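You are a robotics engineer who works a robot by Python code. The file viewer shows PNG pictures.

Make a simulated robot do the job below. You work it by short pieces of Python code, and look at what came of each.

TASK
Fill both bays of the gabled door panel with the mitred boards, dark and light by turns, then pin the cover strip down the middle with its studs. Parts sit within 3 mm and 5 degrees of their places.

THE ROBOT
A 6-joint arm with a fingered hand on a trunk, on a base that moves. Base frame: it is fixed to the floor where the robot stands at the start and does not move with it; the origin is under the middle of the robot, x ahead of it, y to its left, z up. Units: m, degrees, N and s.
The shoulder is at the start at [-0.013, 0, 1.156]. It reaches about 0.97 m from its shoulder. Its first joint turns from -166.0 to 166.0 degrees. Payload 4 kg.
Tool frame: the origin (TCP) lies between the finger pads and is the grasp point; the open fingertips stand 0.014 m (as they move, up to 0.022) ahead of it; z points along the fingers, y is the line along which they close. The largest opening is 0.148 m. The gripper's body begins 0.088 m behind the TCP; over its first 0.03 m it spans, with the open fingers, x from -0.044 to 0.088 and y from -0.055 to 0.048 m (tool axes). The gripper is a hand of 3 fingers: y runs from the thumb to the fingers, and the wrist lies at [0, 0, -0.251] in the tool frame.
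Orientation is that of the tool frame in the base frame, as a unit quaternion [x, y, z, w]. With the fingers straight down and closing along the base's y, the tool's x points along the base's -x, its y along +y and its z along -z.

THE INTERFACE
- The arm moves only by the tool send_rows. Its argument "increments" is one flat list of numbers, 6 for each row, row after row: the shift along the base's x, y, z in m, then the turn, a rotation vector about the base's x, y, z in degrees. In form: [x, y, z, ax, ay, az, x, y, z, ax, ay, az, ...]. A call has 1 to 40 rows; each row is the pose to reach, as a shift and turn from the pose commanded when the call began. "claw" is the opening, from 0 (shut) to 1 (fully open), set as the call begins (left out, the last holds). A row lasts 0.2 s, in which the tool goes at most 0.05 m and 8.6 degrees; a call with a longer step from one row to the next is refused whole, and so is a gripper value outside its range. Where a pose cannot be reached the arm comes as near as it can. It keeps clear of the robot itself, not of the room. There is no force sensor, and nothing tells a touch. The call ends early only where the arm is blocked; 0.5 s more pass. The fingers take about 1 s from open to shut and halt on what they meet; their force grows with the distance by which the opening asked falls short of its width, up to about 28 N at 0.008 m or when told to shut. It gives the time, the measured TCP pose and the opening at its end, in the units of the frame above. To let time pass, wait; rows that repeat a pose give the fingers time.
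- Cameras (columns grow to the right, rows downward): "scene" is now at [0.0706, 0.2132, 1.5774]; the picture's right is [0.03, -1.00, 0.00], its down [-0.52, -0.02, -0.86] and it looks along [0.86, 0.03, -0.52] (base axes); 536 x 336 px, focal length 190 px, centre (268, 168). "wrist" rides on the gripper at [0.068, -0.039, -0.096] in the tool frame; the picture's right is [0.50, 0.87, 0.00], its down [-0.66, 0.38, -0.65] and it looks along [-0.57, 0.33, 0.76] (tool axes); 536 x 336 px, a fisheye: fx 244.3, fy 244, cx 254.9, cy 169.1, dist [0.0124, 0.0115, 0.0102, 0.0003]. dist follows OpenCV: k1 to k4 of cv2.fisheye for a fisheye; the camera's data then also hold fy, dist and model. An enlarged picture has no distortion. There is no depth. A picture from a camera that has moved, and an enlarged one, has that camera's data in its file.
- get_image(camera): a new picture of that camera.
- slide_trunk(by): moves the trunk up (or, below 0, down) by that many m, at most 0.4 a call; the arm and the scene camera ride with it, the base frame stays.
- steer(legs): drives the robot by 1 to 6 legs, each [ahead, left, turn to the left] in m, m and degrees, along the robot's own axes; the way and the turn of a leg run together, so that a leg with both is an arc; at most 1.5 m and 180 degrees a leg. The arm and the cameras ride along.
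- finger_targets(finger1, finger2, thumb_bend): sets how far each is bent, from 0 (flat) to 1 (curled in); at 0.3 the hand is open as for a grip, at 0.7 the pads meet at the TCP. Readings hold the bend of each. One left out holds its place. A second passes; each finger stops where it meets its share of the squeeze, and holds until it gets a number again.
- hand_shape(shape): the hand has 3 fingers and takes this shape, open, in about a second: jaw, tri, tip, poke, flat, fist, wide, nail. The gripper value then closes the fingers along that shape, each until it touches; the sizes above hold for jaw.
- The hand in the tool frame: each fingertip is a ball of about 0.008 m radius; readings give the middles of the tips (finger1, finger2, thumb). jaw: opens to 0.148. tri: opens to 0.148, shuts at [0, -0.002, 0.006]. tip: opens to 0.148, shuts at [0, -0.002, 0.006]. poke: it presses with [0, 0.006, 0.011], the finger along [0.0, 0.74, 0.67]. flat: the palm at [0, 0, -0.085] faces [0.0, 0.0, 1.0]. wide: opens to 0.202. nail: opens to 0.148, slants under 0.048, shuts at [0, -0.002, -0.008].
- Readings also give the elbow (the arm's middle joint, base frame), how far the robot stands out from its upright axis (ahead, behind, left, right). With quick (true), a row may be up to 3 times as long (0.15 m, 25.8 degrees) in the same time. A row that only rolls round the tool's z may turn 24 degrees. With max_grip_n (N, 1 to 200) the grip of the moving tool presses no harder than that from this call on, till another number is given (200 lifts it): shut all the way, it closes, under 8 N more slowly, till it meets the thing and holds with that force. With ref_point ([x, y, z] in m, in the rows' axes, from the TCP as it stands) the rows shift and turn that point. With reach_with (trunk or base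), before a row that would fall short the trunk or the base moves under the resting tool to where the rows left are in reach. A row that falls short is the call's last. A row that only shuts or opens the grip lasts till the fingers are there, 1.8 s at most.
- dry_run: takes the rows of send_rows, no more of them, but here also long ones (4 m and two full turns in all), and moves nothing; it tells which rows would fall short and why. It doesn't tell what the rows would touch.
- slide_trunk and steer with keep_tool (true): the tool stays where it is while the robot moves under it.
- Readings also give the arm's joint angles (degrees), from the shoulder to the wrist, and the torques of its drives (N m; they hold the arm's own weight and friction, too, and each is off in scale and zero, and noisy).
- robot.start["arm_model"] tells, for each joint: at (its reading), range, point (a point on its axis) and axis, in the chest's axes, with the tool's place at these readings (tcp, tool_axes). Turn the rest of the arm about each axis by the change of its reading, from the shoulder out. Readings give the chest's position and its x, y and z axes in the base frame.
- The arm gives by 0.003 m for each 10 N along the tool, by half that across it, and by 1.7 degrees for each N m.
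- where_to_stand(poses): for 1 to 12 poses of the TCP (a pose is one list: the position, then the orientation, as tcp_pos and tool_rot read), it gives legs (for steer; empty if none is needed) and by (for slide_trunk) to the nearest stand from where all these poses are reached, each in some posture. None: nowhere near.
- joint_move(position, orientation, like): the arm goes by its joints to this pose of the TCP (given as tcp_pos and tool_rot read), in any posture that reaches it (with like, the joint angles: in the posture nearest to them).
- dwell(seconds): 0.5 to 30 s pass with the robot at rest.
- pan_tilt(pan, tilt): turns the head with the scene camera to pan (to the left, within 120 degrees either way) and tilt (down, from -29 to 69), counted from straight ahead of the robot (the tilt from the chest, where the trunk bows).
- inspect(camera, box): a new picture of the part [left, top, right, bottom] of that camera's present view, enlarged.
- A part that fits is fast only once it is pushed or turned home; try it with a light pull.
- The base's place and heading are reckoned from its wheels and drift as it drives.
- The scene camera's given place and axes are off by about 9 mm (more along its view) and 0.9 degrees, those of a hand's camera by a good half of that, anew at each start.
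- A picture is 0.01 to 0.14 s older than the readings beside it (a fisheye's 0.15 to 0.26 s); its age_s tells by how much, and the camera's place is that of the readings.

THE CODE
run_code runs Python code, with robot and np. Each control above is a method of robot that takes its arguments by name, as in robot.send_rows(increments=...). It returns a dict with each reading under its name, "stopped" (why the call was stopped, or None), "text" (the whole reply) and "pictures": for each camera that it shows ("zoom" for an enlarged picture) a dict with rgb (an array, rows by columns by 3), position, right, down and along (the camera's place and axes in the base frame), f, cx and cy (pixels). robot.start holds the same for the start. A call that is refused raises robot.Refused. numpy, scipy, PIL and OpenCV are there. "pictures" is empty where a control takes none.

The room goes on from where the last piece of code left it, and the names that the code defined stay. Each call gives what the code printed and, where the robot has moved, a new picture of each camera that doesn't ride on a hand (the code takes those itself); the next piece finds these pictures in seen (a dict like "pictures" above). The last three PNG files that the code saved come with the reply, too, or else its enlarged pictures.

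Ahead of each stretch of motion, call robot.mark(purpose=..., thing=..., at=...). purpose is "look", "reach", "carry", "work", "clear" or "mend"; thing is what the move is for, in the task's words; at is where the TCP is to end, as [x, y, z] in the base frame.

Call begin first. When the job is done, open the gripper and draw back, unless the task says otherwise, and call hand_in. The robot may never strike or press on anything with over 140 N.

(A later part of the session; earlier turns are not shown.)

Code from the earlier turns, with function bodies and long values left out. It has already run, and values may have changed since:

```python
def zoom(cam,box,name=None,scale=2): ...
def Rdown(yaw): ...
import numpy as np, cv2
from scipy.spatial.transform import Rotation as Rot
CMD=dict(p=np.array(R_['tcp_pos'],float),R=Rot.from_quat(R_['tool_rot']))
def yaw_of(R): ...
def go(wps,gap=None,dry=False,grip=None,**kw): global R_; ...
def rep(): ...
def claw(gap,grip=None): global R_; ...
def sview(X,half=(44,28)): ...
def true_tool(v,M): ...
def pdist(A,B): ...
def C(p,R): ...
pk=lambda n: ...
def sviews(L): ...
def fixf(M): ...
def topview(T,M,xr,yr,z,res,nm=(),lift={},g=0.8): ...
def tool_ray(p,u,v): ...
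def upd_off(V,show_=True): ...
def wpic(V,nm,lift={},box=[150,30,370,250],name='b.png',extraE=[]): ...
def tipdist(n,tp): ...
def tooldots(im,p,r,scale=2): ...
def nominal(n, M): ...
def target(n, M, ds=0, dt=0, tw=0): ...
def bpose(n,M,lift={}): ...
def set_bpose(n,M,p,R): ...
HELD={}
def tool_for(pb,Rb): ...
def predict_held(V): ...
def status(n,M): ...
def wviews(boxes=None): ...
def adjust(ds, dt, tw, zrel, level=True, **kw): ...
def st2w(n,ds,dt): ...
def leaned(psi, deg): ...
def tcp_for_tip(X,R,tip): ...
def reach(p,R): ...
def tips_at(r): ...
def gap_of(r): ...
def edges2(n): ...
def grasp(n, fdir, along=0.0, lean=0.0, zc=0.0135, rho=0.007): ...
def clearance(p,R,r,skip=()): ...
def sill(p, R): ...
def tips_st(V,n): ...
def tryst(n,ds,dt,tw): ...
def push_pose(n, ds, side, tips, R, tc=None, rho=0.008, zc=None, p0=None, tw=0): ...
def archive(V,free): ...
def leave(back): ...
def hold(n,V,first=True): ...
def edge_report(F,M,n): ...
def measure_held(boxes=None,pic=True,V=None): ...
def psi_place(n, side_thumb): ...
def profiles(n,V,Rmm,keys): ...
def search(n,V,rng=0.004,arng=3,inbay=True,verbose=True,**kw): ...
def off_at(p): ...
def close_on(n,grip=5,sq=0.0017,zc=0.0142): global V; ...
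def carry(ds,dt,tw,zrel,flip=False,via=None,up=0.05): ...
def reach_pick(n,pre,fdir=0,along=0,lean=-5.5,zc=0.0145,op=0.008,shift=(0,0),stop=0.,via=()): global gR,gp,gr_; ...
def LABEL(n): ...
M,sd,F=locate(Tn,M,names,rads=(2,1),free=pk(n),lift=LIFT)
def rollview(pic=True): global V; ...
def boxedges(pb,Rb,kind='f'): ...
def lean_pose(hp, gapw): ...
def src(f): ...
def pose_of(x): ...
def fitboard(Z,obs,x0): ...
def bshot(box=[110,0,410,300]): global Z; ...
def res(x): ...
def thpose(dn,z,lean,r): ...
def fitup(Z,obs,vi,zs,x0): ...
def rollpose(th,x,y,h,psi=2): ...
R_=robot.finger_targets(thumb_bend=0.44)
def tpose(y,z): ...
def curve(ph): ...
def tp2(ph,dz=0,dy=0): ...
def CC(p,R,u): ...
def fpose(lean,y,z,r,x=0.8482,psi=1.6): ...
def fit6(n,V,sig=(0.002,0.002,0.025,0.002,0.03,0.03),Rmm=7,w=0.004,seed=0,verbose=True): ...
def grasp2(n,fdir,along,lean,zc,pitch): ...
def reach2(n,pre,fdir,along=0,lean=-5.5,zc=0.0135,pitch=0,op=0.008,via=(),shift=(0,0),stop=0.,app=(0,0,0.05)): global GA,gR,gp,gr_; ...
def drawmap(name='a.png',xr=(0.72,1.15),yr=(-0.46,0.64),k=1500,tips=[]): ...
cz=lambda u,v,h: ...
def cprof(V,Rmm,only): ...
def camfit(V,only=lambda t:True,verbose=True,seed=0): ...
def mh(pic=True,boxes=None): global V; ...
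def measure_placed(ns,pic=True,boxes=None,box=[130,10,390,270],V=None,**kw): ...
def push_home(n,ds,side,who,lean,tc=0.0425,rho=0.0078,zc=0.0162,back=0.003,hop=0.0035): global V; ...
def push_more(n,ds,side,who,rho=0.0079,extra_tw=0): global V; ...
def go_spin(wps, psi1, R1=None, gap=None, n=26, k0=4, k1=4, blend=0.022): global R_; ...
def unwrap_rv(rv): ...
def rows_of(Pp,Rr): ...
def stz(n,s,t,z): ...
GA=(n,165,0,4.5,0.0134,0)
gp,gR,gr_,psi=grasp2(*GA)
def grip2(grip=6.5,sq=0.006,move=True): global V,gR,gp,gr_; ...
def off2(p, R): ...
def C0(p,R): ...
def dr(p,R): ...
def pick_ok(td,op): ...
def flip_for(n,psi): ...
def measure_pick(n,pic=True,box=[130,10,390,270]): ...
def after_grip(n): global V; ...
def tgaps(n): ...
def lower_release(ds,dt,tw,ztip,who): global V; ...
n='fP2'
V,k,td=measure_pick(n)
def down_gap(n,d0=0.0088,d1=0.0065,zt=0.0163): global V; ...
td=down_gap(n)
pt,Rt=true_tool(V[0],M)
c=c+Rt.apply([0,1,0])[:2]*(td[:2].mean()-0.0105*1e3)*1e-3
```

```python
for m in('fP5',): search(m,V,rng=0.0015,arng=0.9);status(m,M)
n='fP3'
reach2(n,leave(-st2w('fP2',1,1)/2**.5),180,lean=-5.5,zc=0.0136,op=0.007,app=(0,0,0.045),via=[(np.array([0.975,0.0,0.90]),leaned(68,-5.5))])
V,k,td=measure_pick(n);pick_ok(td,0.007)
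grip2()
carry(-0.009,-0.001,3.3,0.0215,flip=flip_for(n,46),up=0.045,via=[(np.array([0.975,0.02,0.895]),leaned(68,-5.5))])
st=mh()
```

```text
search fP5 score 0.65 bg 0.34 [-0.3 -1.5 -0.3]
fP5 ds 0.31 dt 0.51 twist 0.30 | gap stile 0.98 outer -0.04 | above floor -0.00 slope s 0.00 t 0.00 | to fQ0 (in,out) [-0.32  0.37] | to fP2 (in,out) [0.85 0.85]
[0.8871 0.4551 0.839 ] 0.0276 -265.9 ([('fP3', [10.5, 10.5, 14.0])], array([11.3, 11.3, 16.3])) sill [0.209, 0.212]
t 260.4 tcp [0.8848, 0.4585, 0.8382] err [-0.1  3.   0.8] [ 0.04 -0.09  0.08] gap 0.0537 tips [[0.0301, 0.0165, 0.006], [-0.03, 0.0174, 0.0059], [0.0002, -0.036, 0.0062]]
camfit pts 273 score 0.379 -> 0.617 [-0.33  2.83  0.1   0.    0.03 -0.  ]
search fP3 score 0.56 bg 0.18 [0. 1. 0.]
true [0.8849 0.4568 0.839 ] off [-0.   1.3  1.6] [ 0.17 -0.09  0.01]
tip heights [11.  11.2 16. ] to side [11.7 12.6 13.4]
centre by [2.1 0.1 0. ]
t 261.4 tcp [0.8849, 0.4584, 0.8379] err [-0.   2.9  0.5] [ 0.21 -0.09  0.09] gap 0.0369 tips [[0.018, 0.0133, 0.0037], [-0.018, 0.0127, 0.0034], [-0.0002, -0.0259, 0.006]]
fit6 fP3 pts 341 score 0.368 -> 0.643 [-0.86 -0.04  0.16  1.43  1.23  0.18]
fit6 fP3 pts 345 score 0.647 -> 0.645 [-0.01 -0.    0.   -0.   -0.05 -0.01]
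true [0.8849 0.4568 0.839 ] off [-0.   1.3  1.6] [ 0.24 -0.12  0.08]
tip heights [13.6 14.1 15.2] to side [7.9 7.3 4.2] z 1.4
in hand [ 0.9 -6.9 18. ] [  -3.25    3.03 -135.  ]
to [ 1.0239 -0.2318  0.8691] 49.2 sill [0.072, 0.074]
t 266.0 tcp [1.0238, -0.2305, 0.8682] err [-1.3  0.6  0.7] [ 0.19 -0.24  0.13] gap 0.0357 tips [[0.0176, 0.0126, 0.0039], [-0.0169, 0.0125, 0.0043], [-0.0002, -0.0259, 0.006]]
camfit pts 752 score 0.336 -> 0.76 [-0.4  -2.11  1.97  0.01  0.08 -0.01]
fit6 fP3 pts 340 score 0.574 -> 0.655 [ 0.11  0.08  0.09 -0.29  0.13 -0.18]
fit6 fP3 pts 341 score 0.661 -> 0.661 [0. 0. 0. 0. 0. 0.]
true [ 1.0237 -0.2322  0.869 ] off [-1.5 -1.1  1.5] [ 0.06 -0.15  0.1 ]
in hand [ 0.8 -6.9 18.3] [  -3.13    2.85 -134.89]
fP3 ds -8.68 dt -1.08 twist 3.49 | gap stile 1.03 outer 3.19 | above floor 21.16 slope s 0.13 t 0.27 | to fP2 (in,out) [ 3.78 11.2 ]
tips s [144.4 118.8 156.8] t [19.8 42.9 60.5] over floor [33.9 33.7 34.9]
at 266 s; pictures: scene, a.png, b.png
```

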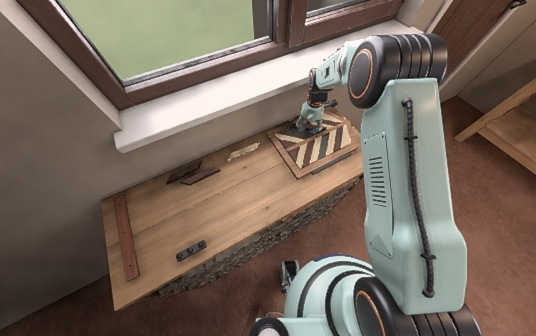

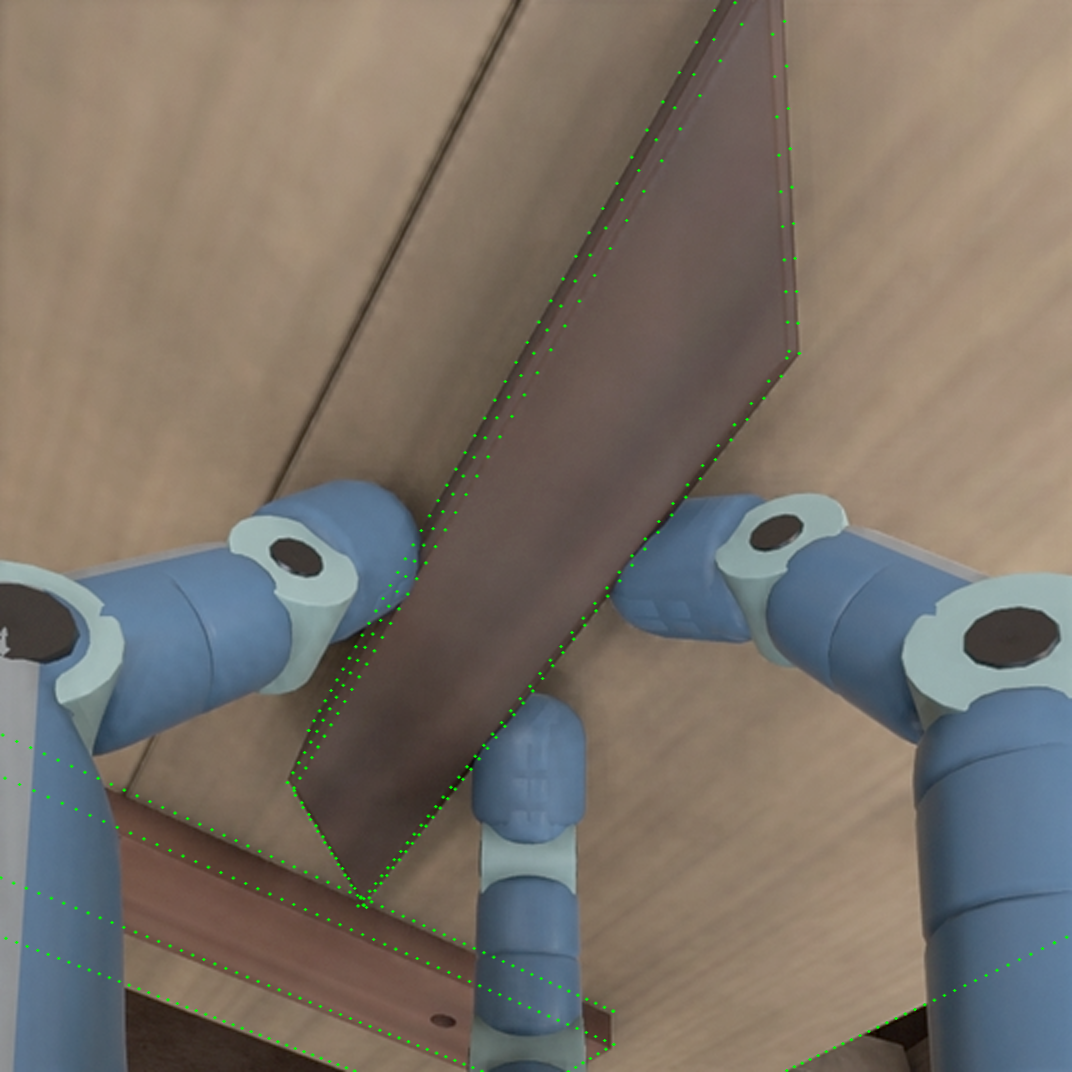

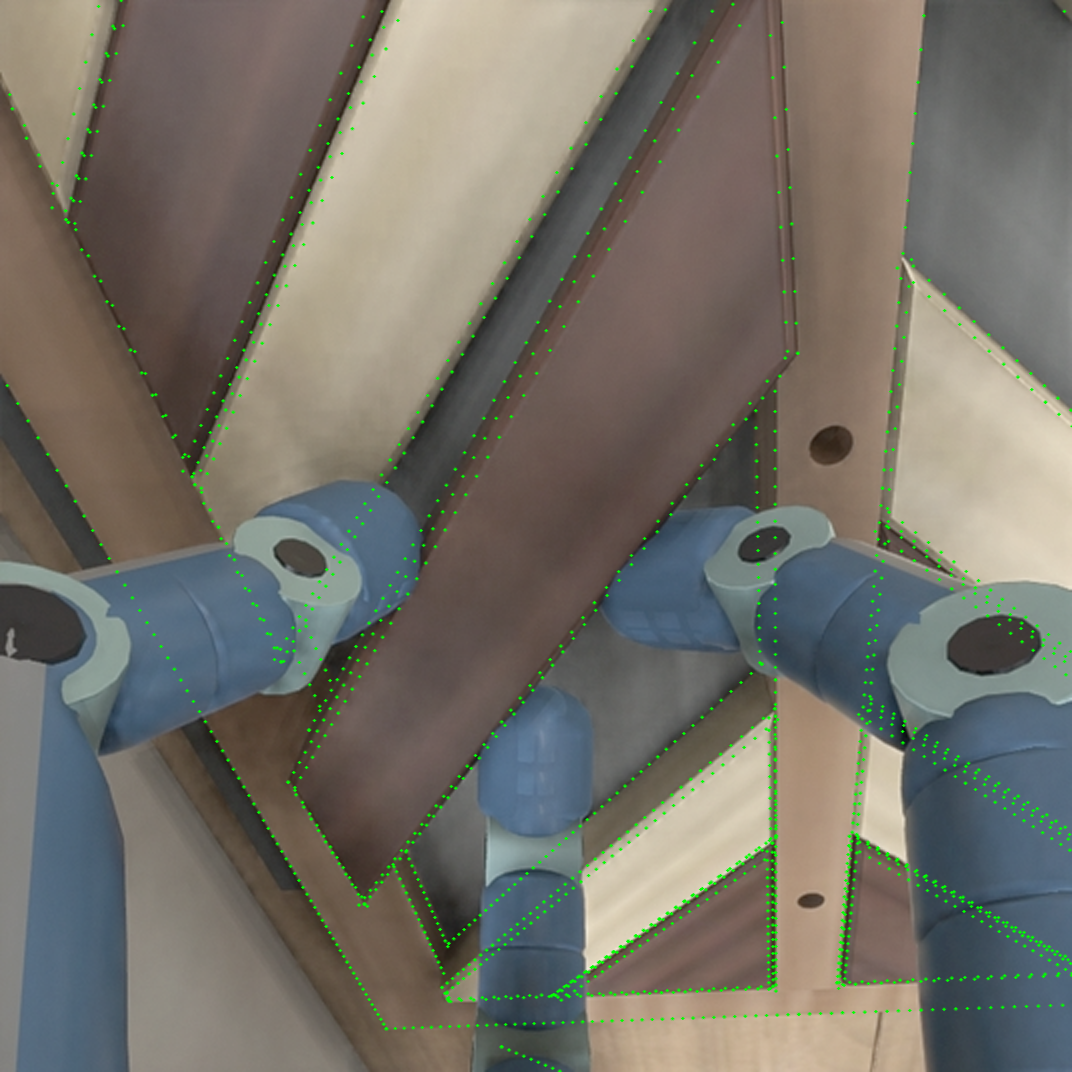

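```python
lower_release(-0.0080,-0.0003,3.4,0.0272,'thumb')
assert min(tgaps(n))>-0.0005
push_home(n,0.0026,-1,'fingers',13,zc=0.0158)
```

```text
move [ 0.8  -0.66 -7.71] [ 0.   -0.   -0.09]
t 266.9 tcp [1.0253, -0.2309, 0.8596] err [-0.6  0.9 -0.2] [ 0.09 -0.29  0.22] gap 0.0357 tips [[0.0176, 0.0126, 0.0039], [-0.0169, 0.0125, 0.0043], [-0.0002, -0.0259, 0.006]]
camfit pts 727 score 0.326 -> 0.676 [-1.85 -2.62  2.04 -0.2   0.06 -0.05]
fit6 fP3 pts 349 score 0.592 -> 0.607 [ 0.08  0.12 -0.   -0.24  0.14  0.06]
fit6 fP3 pts 345 score 0.61 -> 0.61 [0. 0. 0. 0. 0. 0.]
true [ 1.0251 -0.2325  0.8618] off [-0.9 -0.7  2. ] [-0.02 -0.18  0.16]
in hand [ 0.6 -6.9 18.5] [  -2.99    2.9  -134.9 ]
fP3 ds -8.49 dt 0.42 twist 3.46 | gap stile 2.52 outer 1.67 | above floor 13.72 slope s 0.15 t 0.44 | to fP2 (in,out) [2.61 9.97]
tips s [144.7 119.1 157.1] t [21.3 44.3 61.9] over floor [26.7 26.4 27.7]
t 268.2 tcp [1.0254, -0.2309, 0.8599] err [-0.5  0.9  0.1] [ 0.09 -0.29  0.22] gap 0.0519 tips [[0.0291, 0.0166, 0.0067], [-0.0286, 0.017, 0.0055], [-0.0002, -0.0337, 0.0057]]
camfit pts 755 score 0.253 -> 0.765 [-1.77 -2.74  0.67 -0.2   0.05 -0.03]
search fP3 score 0.56 bg 0.16 [-0.9  1.6 -1.8]
fP3 ds -10.36 dt -0.08 twist 1.47 | gap stile 0.97 outer 1.13 | above floor -0.00 slope s 0.00 t 0.00 | to fP2 (in,out) [7.07 9.78]
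true [ 1.0251 -0.2326  0.8608] off [-0.8 -0.8  1. ] [-0.03 -0.2   0.19]
tips s [151.  107.5 162.4] t [10.9 48.9 67.7] over floor [22.4 23.8 27.6]
fP3 ds -10.36 dt -0.08 twist 1.47 | gap stile 0.97 outer 1.13 | above floor -0.00 slope s 0.00 t 0.00 | to fP2 (in,out) [7.07 9.78]
end tips over floor [15.3 16.3 27.5] sill [0.082, 0.086] [0.081, 0.086]
t 270.5 tcp [1.0373, -0.233, 0.8556] err [0.2 0.7 0.8] [ 0.27  0.06 -0.01] gap 0.0524 tips [[0.0297, 0.017, 0.0058], [-0.0295, 0.0179, 0.0049], [-0.0002, -0.0337, 0.0057]]
camfit pts 578 score 0.33 -> 0.814 [-0.79 -0.05  0.21 -0.07  0.18  0.01]
search fP3 score 0.55 bg 0.15 [0.6 1.5 0. ]
fP3 ds 1.21 dt 0.52 twist 0.15 | gap stile 0.92 outer -0.13 | above floor -0.00 slope s 0.00 t 0.00 | to fP2 (in,out) [ 0.3  -0.05]
true [ 1.0363 -0.2334  0.8557] off [-0.8  0.3  1. ] [0.13 0.14 0.01]
tips s [151.  108.5 165. ] t [21.5 62.7 77.5] over floor [16.2 16.8 27.3]
tips to side [ 8.4  9.1 14.1]
at 271 s; pictures: scene, b.png
```

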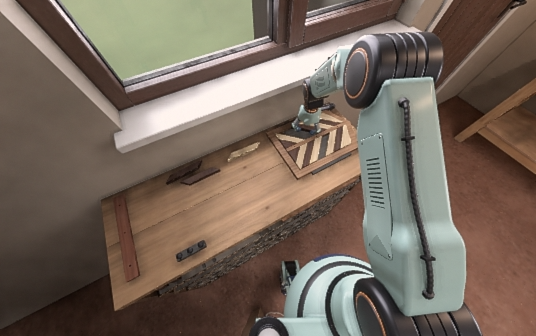

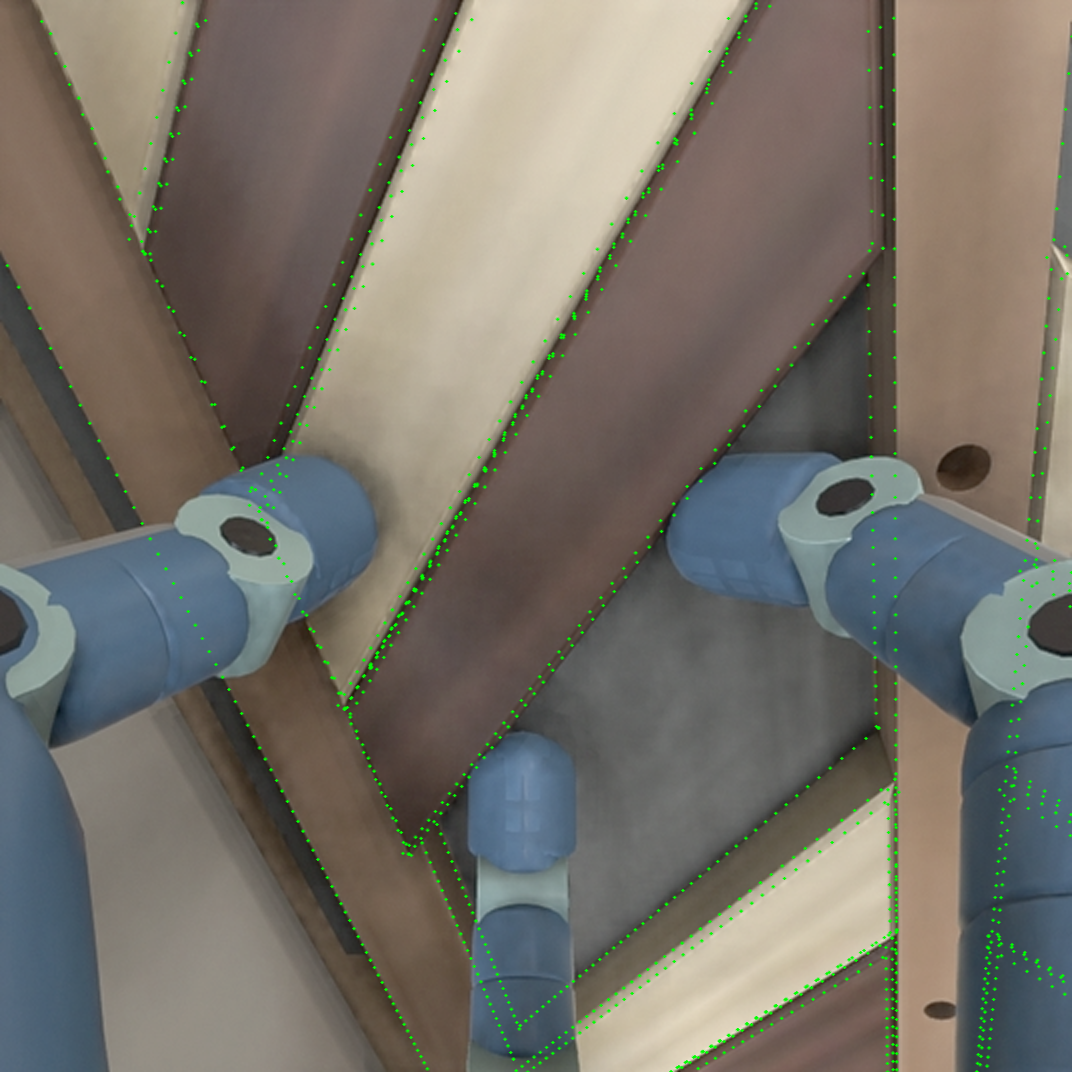

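```python
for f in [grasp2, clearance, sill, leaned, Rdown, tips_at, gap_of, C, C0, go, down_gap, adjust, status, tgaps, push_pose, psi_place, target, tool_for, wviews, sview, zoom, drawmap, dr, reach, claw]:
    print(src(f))
for n in ['fP4','nP1','fP1']:
    print(n, M[n+'.x'],M[n+'.y'],np.degrees(M[n+'.a']))
print([k for k in M if not k.startswith('g') and '.' not in k], {k:round(M[k],4) for k in M if k.startswith('strip') or k in('sl','sw','st')})
```

```text
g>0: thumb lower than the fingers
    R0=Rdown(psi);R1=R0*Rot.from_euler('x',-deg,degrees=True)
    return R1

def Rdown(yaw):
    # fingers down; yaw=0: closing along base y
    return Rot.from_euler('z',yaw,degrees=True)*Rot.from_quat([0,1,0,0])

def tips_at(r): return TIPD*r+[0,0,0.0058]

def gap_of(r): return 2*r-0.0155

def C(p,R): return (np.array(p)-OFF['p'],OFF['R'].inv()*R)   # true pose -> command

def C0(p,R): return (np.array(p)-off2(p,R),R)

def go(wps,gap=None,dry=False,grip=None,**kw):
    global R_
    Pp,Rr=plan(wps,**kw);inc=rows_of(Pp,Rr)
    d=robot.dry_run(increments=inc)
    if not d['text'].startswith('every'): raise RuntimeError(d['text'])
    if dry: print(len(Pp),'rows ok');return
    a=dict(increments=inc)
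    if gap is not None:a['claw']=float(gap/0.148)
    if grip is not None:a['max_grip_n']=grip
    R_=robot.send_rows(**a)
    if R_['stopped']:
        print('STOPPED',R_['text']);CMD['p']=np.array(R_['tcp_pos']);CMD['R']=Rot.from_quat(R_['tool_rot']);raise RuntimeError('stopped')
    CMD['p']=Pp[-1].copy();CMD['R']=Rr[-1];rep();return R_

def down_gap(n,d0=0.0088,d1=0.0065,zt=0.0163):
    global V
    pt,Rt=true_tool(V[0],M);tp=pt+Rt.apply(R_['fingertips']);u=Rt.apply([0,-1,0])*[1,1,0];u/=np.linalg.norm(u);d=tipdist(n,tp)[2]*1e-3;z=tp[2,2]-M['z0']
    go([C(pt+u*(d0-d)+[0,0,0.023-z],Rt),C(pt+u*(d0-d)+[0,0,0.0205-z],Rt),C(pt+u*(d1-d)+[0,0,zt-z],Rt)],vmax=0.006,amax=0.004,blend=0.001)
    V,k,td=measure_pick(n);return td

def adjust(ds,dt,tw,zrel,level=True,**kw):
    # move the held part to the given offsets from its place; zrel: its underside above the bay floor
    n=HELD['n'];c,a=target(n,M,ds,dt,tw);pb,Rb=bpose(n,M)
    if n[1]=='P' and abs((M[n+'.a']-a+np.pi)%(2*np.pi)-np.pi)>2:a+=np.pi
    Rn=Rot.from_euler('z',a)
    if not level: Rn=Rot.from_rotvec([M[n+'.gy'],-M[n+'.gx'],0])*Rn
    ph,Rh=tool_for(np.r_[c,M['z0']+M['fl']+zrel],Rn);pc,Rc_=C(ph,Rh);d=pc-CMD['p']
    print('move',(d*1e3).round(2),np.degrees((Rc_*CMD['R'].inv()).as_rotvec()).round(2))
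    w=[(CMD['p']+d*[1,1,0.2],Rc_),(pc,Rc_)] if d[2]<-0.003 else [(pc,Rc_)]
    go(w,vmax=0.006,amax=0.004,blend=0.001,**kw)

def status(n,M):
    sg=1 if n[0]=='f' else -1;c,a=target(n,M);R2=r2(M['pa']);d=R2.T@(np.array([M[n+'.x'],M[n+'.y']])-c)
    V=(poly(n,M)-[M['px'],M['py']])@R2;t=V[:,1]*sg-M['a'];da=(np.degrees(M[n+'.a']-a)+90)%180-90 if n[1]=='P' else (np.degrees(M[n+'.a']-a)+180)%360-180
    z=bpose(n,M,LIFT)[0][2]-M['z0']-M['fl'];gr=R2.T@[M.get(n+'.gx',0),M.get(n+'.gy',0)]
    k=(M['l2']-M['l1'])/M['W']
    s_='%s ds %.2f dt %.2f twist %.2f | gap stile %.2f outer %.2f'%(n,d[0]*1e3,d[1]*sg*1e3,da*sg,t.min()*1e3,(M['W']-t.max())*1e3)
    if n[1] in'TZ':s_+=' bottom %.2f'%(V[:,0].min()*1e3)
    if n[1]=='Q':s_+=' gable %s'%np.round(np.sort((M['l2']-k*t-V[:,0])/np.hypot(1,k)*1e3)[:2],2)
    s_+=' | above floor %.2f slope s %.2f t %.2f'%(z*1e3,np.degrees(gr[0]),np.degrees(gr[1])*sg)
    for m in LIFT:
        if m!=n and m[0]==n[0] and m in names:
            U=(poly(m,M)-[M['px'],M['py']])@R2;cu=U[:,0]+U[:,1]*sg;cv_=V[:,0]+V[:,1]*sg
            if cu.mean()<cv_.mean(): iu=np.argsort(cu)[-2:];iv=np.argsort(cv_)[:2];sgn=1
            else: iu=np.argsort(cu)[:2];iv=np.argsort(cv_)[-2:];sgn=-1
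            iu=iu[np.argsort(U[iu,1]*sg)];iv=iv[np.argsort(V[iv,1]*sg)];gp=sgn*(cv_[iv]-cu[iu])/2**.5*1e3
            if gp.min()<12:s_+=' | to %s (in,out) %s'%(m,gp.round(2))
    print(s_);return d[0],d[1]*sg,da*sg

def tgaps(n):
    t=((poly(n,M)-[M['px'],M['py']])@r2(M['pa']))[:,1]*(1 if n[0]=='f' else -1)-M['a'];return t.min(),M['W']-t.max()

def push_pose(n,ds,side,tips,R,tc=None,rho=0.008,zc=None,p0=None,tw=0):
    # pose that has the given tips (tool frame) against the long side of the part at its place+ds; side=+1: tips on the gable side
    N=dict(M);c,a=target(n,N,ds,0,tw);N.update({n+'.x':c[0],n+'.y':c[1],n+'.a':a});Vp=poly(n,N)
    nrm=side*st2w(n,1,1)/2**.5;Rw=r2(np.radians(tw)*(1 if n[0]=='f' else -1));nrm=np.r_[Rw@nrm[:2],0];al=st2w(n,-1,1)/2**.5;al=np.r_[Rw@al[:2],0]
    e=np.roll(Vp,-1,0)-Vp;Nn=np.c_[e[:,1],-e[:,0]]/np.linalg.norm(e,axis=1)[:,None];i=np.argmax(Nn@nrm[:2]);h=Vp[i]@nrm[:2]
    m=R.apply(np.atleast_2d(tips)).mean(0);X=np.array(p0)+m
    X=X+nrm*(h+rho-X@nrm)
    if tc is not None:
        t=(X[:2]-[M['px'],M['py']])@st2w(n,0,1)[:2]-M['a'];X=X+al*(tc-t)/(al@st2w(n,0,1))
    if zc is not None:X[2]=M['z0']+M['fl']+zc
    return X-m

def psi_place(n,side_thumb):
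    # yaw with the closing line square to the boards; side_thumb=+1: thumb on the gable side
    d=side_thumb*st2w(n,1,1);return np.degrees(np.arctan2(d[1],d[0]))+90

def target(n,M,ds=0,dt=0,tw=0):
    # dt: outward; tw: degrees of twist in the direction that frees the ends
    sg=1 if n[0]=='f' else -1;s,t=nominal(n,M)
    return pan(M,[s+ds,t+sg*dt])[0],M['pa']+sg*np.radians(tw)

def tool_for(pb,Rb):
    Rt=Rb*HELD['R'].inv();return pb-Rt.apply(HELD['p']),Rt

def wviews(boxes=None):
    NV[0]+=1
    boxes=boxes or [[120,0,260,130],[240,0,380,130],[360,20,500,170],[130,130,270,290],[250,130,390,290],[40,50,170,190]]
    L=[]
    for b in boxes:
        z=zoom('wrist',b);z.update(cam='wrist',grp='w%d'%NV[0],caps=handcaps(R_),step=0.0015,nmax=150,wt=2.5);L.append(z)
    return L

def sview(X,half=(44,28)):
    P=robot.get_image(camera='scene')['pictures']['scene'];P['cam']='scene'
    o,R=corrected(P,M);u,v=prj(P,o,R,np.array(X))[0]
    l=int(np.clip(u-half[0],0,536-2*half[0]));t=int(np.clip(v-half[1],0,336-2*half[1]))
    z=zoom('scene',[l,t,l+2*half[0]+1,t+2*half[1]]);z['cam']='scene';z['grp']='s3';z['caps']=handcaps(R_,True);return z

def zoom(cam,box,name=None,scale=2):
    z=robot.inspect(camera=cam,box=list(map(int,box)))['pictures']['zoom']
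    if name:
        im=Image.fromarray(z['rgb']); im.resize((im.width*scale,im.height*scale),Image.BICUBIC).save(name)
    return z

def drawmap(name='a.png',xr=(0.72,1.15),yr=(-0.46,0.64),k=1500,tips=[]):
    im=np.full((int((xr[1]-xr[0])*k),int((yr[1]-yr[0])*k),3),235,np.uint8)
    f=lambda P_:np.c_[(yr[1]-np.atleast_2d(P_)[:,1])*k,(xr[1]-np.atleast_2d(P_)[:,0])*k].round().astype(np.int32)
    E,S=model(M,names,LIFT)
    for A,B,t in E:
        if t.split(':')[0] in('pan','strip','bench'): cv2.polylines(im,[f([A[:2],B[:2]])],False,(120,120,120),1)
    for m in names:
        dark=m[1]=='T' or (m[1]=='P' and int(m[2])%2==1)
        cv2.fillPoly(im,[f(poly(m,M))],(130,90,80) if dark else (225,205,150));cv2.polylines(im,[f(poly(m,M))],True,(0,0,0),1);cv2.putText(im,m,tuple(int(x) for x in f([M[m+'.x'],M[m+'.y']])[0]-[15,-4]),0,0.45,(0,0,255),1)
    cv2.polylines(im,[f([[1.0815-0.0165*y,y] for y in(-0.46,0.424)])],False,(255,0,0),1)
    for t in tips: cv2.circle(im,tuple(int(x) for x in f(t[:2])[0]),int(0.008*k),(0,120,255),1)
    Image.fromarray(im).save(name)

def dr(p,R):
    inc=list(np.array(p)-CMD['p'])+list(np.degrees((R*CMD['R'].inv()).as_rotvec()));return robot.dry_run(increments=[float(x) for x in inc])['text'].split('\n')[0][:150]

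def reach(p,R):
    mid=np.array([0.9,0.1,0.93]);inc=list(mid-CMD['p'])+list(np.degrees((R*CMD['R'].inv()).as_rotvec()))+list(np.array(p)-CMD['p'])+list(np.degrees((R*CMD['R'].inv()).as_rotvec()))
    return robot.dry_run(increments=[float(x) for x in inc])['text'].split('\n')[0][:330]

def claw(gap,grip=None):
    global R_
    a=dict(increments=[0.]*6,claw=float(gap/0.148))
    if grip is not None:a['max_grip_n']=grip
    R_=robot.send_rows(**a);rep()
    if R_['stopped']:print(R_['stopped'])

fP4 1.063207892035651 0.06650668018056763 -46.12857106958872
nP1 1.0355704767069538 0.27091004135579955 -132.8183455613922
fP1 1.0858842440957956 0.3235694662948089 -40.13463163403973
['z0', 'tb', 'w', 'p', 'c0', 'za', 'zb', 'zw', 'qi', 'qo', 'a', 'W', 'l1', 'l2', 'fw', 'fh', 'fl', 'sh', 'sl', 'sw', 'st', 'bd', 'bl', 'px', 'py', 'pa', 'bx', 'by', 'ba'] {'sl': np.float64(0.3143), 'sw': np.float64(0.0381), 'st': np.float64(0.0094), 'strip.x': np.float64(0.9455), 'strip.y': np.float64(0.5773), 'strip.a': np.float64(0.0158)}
at 271 s; pictures: none, as the robot has not moved
```

```python
from PIL import Image
r=robot.get_image(camera='scene');im=r['pictures']['scene']['rgb'];Image.fromarray(im).resize((1072,672),Image.LANCZOS).save('s.png')
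r=robot.inspect(camera='scene',box=[100,0,330,144]);Image.fromarray(r['pictures']['zoom']['rgb']).save('z.png');print(r['pictures']['zoom']['rgb'].shape)
```

```text
(336, 536, 3)
at 271 s; pictures: s.png, z.png
```

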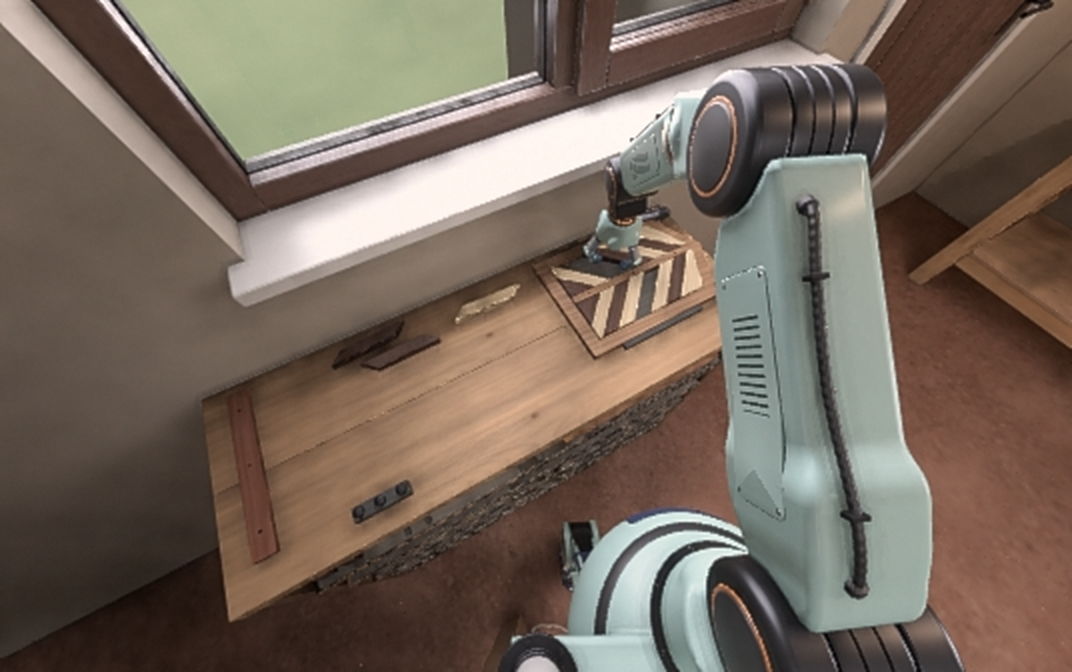

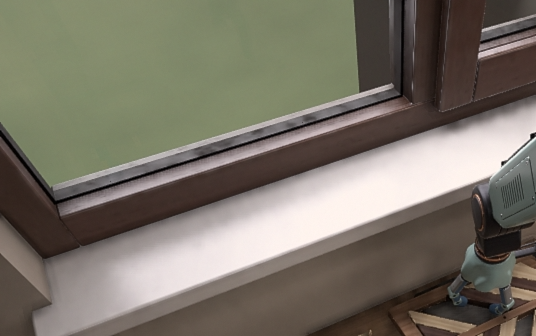

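```python
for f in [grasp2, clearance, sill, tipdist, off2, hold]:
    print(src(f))
drawmap()
for lean in(-5.5,-8,-10,-12):
  for al in (-0.01,0,0.01):
    gp,gR,gr_,psi=grasp2('fP4',(-1,0),al,lean,0.0136,0);print(lean,al,gp.round(4),round(gr_,4),round(psi,1),clearance(gp,gR,gr_+0.007),sill(gp,gR))
```

```text
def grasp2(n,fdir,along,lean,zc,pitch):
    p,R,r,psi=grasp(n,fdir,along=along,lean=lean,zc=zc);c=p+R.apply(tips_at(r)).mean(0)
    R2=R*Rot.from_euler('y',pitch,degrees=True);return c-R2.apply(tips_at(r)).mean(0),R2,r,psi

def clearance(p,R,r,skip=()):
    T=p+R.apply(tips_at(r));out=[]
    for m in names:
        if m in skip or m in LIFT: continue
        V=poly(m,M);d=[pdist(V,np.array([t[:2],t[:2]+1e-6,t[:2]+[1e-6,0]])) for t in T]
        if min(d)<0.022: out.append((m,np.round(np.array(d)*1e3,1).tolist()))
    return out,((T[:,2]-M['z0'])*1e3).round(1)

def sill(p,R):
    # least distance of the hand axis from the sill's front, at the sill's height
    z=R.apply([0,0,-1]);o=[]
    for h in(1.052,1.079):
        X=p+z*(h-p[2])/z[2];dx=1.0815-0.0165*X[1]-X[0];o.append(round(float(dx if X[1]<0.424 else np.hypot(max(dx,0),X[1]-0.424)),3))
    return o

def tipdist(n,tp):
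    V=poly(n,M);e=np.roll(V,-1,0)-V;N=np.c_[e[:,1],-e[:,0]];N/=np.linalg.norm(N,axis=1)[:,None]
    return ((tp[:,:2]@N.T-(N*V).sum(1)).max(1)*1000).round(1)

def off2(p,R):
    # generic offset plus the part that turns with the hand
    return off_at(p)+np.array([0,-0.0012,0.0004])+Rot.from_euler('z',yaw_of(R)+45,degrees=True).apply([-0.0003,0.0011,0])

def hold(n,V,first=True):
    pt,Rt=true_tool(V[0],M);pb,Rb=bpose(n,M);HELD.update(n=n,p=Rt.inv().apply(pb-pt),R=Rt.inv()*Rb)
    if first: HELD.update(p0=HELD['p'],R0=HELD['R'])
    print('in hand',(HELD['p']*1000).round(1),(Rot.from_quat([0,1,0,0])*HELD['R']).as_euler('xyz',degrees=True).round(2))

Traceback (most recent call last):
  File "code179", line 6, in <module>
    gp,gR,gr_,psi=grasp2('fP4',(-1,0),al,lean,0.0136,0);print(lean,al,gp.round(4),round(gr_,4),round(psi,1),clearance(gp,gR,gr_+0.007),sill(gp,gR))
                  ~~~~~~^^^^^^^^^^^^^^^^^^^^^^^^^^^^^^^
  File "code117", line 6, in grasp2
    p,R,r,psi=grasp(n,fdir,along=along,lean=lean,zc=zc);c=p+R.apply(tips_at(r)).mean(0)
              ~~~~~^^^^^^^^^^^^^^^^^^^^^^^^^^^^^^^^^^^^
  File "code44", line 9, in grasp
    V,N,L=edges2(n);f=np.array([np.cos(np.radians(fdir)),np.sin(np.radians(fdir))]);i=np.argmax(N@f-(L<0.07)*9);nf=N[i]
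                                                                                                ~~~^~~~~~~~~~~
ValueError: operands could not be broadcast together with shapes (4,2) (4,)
at 271 s; pictures: a.png
```

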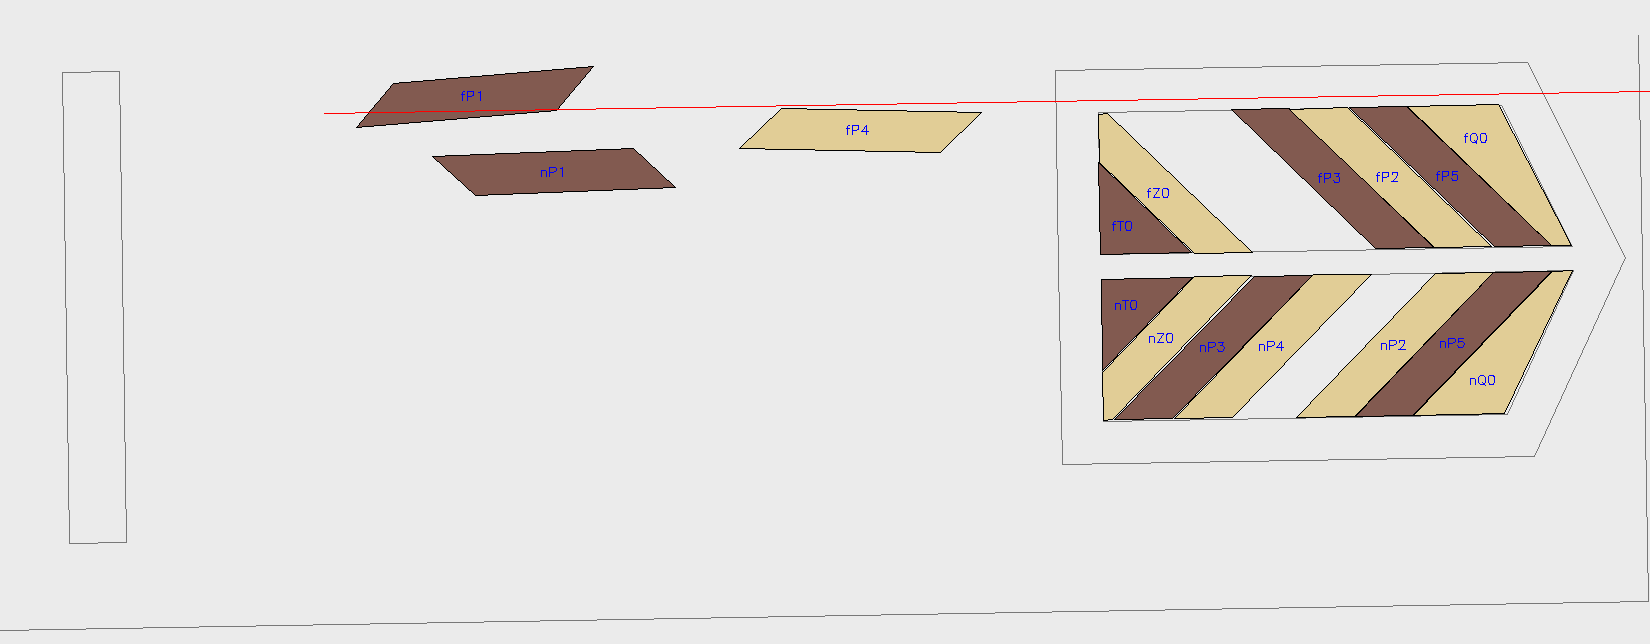

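```python
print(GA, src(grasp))
print(HELD)
for lean in(-5.5,-8,-9,-10,-12):
  for al in (0,):
    gp,gR,gr_,psi=grasp2('fP4',180,al,lean,0.0136,0);print(lean,al,gp.round(4),round(gr_,4),round(psi,1),clearance(gp,gR,gr_+0.007),sill(gp,gR),((gp+gR.apply(tips_at(gr_)))[:,2]-M['z0']).round(4))
pt,Rt=true_tool(V[0],M);print(pt,yaw_of(Rt),sill(pt,Rt))
```

```text
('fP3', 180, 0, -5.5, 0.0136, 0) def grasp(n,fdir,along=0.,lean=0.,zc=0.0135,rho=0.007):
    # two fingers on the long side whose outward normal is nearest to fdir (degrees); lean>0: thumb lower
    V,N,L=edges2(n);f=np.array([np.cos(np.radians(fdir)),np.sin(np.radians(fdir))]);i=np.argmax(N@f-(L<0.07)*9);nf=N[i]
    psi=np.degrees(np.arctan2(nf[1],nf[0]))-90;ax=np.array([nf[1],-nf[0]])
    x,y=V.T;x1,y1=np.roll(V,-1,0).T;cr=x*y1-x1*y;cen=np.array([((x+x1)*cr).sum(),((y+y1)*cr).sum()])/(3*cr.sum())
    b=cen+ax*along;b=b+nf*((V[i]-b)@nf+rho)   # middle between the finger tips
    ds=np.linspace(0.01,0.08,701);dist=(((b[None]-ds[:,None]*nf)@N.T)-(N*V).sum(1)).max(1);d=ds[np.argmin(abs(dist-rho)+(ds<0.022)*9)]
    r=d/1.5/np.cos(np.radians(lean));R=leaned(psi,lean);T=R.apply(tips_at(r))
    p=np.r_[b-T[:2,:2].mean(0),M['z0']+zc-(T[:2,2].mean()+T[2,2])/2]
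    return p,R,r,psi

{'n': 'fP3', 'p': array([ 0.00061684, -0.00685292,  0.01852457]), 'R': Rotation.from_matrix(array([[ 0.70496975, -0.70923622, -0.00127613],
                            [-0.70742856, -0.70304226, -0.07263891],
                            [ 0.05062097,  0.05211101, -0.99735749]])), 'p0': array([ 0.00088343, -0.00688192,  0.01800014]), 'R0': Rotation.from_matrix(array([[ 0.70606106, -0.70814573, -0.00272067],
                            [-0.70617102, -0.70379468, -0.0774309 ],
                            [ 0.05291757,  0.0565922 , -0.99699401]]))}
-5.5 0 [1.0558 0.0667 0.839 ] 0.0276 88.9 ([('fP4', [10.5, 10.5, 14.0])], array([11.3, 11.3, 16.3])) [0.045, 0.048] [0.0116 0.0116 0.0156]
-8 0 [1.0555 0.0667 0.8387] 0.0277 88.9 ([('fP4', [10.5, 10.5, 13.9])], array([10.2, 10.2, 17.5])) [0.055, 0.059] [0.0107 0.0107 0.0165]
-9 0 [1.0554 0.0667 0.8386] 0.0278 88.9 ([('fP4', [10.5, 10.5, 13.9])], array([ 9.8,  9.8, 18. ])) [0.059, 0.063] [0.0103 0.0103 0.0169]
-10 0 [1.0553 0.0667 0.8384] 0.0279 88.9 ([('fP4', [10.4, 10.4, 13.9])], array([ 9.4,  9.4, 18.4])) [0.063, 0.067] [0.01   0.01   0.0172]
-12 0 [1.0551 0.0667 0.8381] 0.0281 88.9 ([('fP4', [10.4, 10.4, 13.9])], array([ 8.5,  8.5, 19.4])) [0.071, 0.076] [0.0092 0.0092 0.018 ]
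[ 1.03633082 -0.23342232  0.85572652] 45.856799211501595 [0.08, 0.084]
at 271 s; pictures: none, as the robot has not moved
```

```python
n='fP4'
reach2(n,leave(-st2w('fP3',1,1)/2**.5),180,0,lean=-6.5,zc=0.0136,op=0.007,app=(-0.006,0,0.05))
V,k,td=measure_pick(n)
```

```text
[1.0557 0.0667 0.8389] 0.0276 88.9 ([('fP4', [10.5, 10.5, 14.0])], array([10.9, 10.9, 16.7])) sill [0.049, 0.052]
t 273.4 tcp [1.0571, 0.0697, 0.8376] err [1.9 2.1 0.3] [ 0.07  0.34 -0.  ] gap 0.0538 tips [[0.0297, 0.017, 0.0058], [-0.0309, 0.0174, 0.0059], [0.0002, -0.035, 0.0061]]
camfit pts 246 score 0.303 -> 0.78 [-0.44 -0.52  0.76  0.03  0.05 -0.04]
search fP4 score 0.81 bg 0.19 [0.  1.7 0. ]
true [1.0563 0.0687 0.8397] off [1.1 1.1 2.4] [ 0.12  0.24 -0.1 ]
tip heights [11.7 11.7 17.2] to side [ 9.7  9.9 14.9]
at 273 s; pictures: scene, b.png
```

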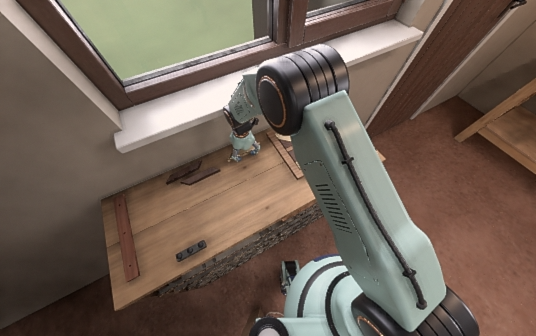

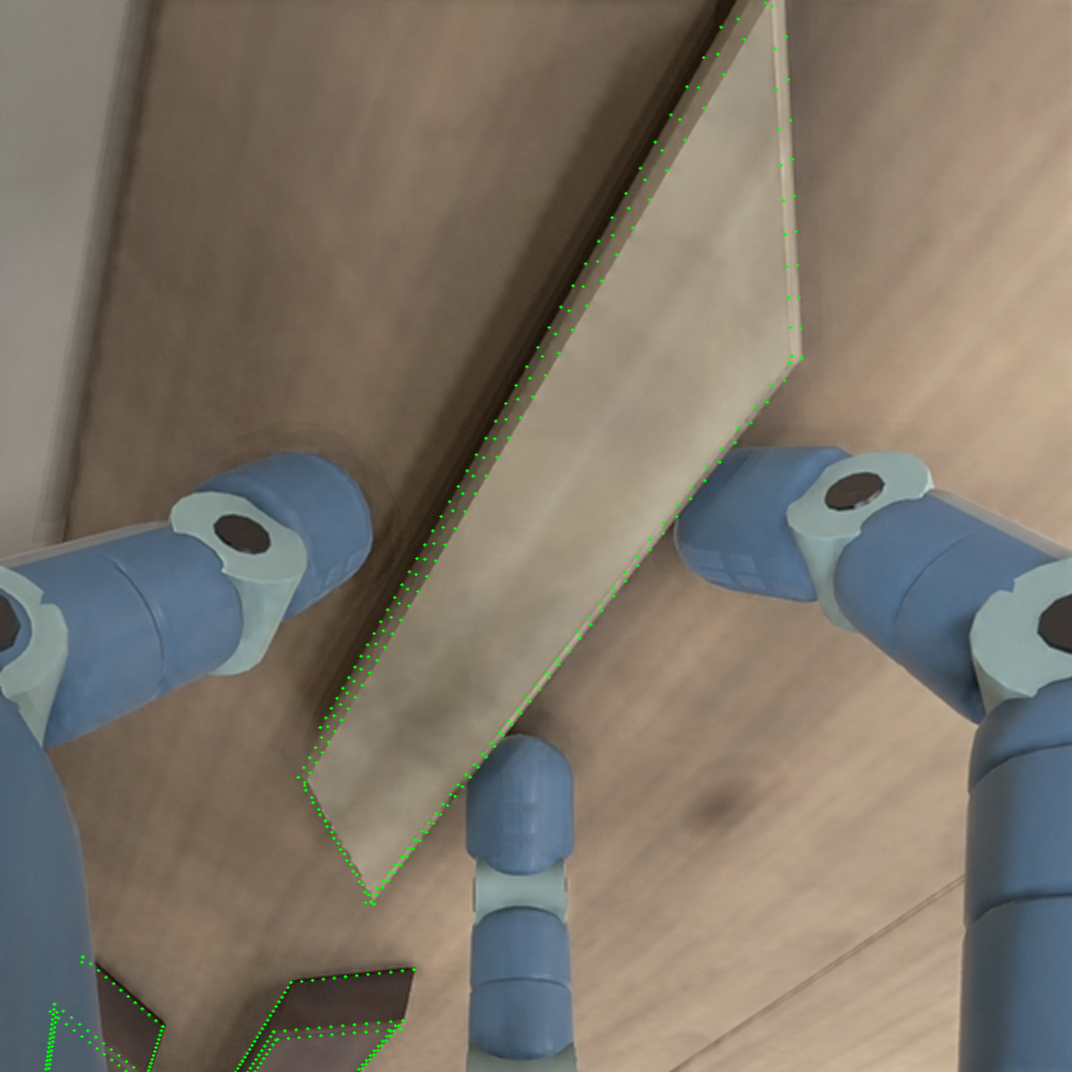

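```python
pick_ok(td,0.007)
GA=GA[:4]+(0.0129,0)
grip2()
```

```text
centre by [-0.6  0.  -1.5]
t 274.1 tcp [1.0541, 0.0696, 0.8369] err [-0.5  2.   1.1] [-0.01  0.26 -0.01] gap 0.0369 tips [[0.0212, 0.0133, 0.0061], [-0.0223, 0.0147, 0.0046], [0.0008, -0.0274, 0.0068]]
t 274.5 tcp [1.0542, 0.0697, 0.8364] err [-0.4  2.1  0.6] [ 0.07  0.34 -0.  ] gap 0.0363 tips [[0.0172, 0.0131, 0.0039], [-0.0167, 0.0121, 0.0038], [-0.0005, -0.026, 0.007]]
fit6 fP4 pts 344 score 0.355 -> 0.757 [ 0.9   0.41 -0.03  2.24  0.19 -0.19]
fit6 fP4 pts 360 score 0.769 -> 0.767 [-0.01 -0.    0.01 -0.   -0.01 -0.01]
true [1.0557 0.0687 0.8382] off [1.1 1.1 2.4] [ 0.13  0.21 -0.07]
tip heights [12.5 12.8 13.8] to side [7.4 6.4 4.6] z 2.2
in hand [-0.  -6.6 16.5] [  -4.54    4.1  -135.03]
at 275 s; pictures: scene, a.png
```

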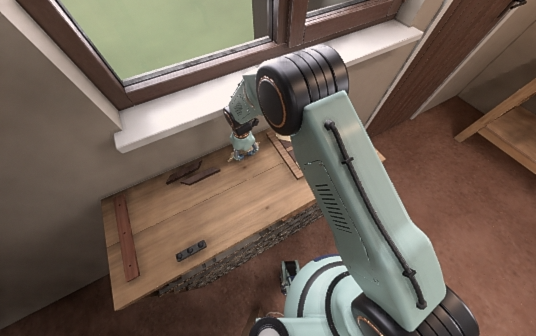

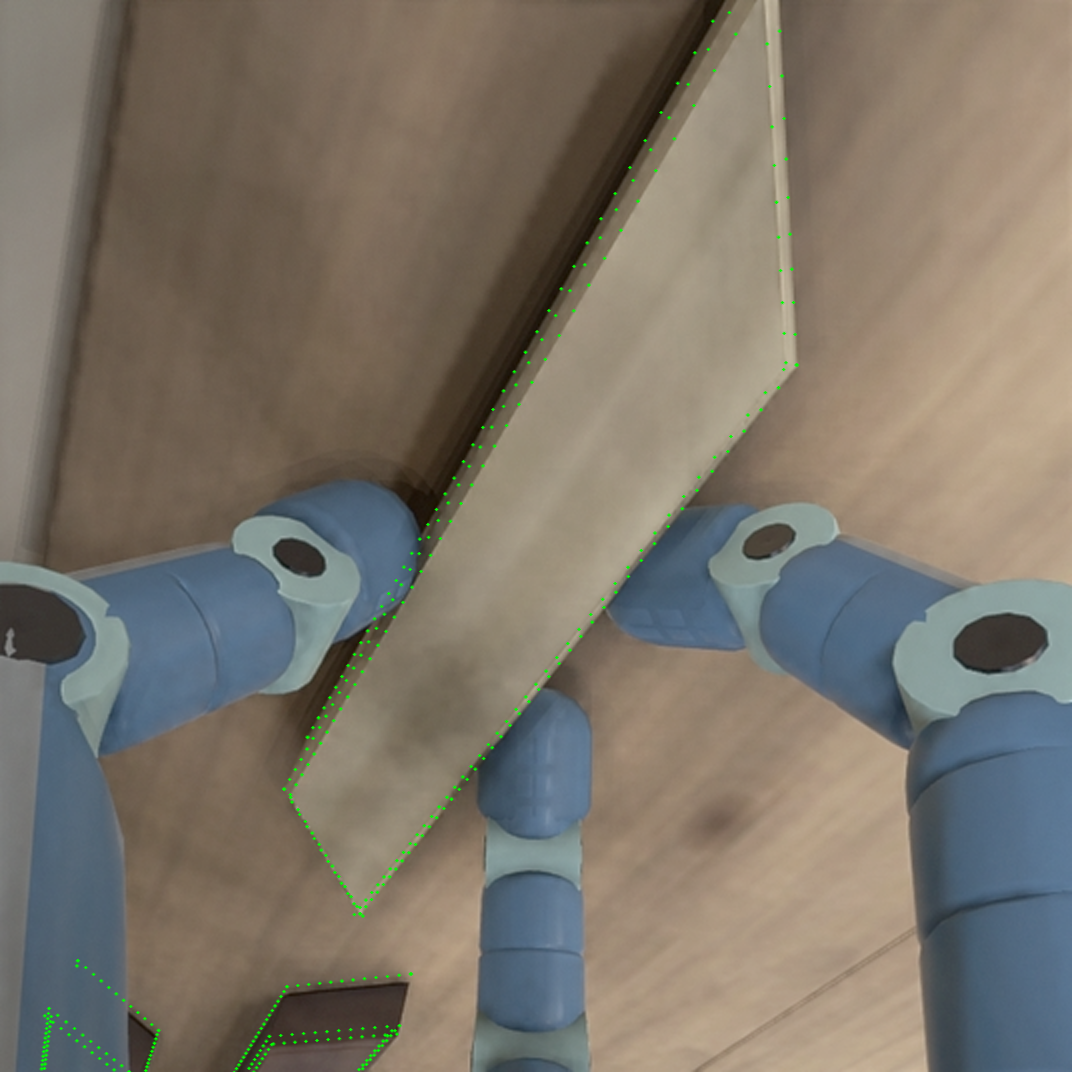

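```python
def carry(ds,dt,tw,zrel,flip=False,via=None,up=0.05,upxy=(0,0)):
    n=HELD['n'];pt,Rt=true_tool(V[0],M);c,a=target(n,M,ds,dt,tw)
    if flip:a+=np.pi
    ph,Rh=tool_for(np.r_[c,M['z0']+M['fl']+zrel],Rot.from_euler('z',a));print('to',ph.round(4),round(yaw_of(Rh),1),'sill',sill(ph,Rh),sill(ph+[0,0,0.022],Rh))
    w=[(CMD['p']+[upxy[0],upxy[1],up],CMD['R'])]+(via or [])+[C0(ph+[0,0.006,0.022],Rh),C0(ph,Rh)]
    robot.mark(purpose="carry",thing=LABEL(n),at=list(map(float,ph-[0,0,0.01])))
    go(w,vmax=0.042,amax=0.014,blend=0.022)
fl=flip_for(n,46);print(fl)
carry(-0.007,-0.001,3.0,0.0215,flip=fl,up=0.052,upxy=(-0.012,0))
st=mh()
```

```text
False
to [ 1.0226 -0.1947  0.8674] 48.8 sill [0.077, 0.08] [0.076, 0.078]
t 277.1 tcp [1.0246, -0.1933, 0.8671] err [0.9 0.8 1.3] [ 0.27  0.06 -0.14] gap 0.036 tips [[0.0172, 0.0131, 0.0039], [-0.0167, 0.0121, 0.0038], [-0.0005, -0.026, 0.007]]
camfit pts 751 score 0.338 -> 0.703 [-1.67 -0.67  0.63 -0.02  0.01 -0.03]
fit6 fP4 pts 353 score 0.652 -> 0.75 [ 0.02  0.04 -0.21  0.2  -0.28  0.03]
fit6 fP4 pts 352 score 0.764 -> 0.764 [0. 0. 0. 0. 0. 0.]
true [ 1.0229 -0.1947  0.8683] off [-0.7 -0.7  2.5] [ 0.26  0.03 -0.14]
in hand [-0.1 -6.7 16.3] [  -4.83    4.13 -135.24]
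fP4 ds -7.02 dt -0.62 twist 2.66 | gap stile 1.05 outer 2.29 | above floor 22.59 slope s -0.29 t -0.30 | to fP3 (in,out) [3.99 9.83]
tips s [106.2  81.8 119.5] t [19.7 43.3 60.7] over floor [32.7 33.2 33.8]
at 277 s; pictures: scene, b.png
```

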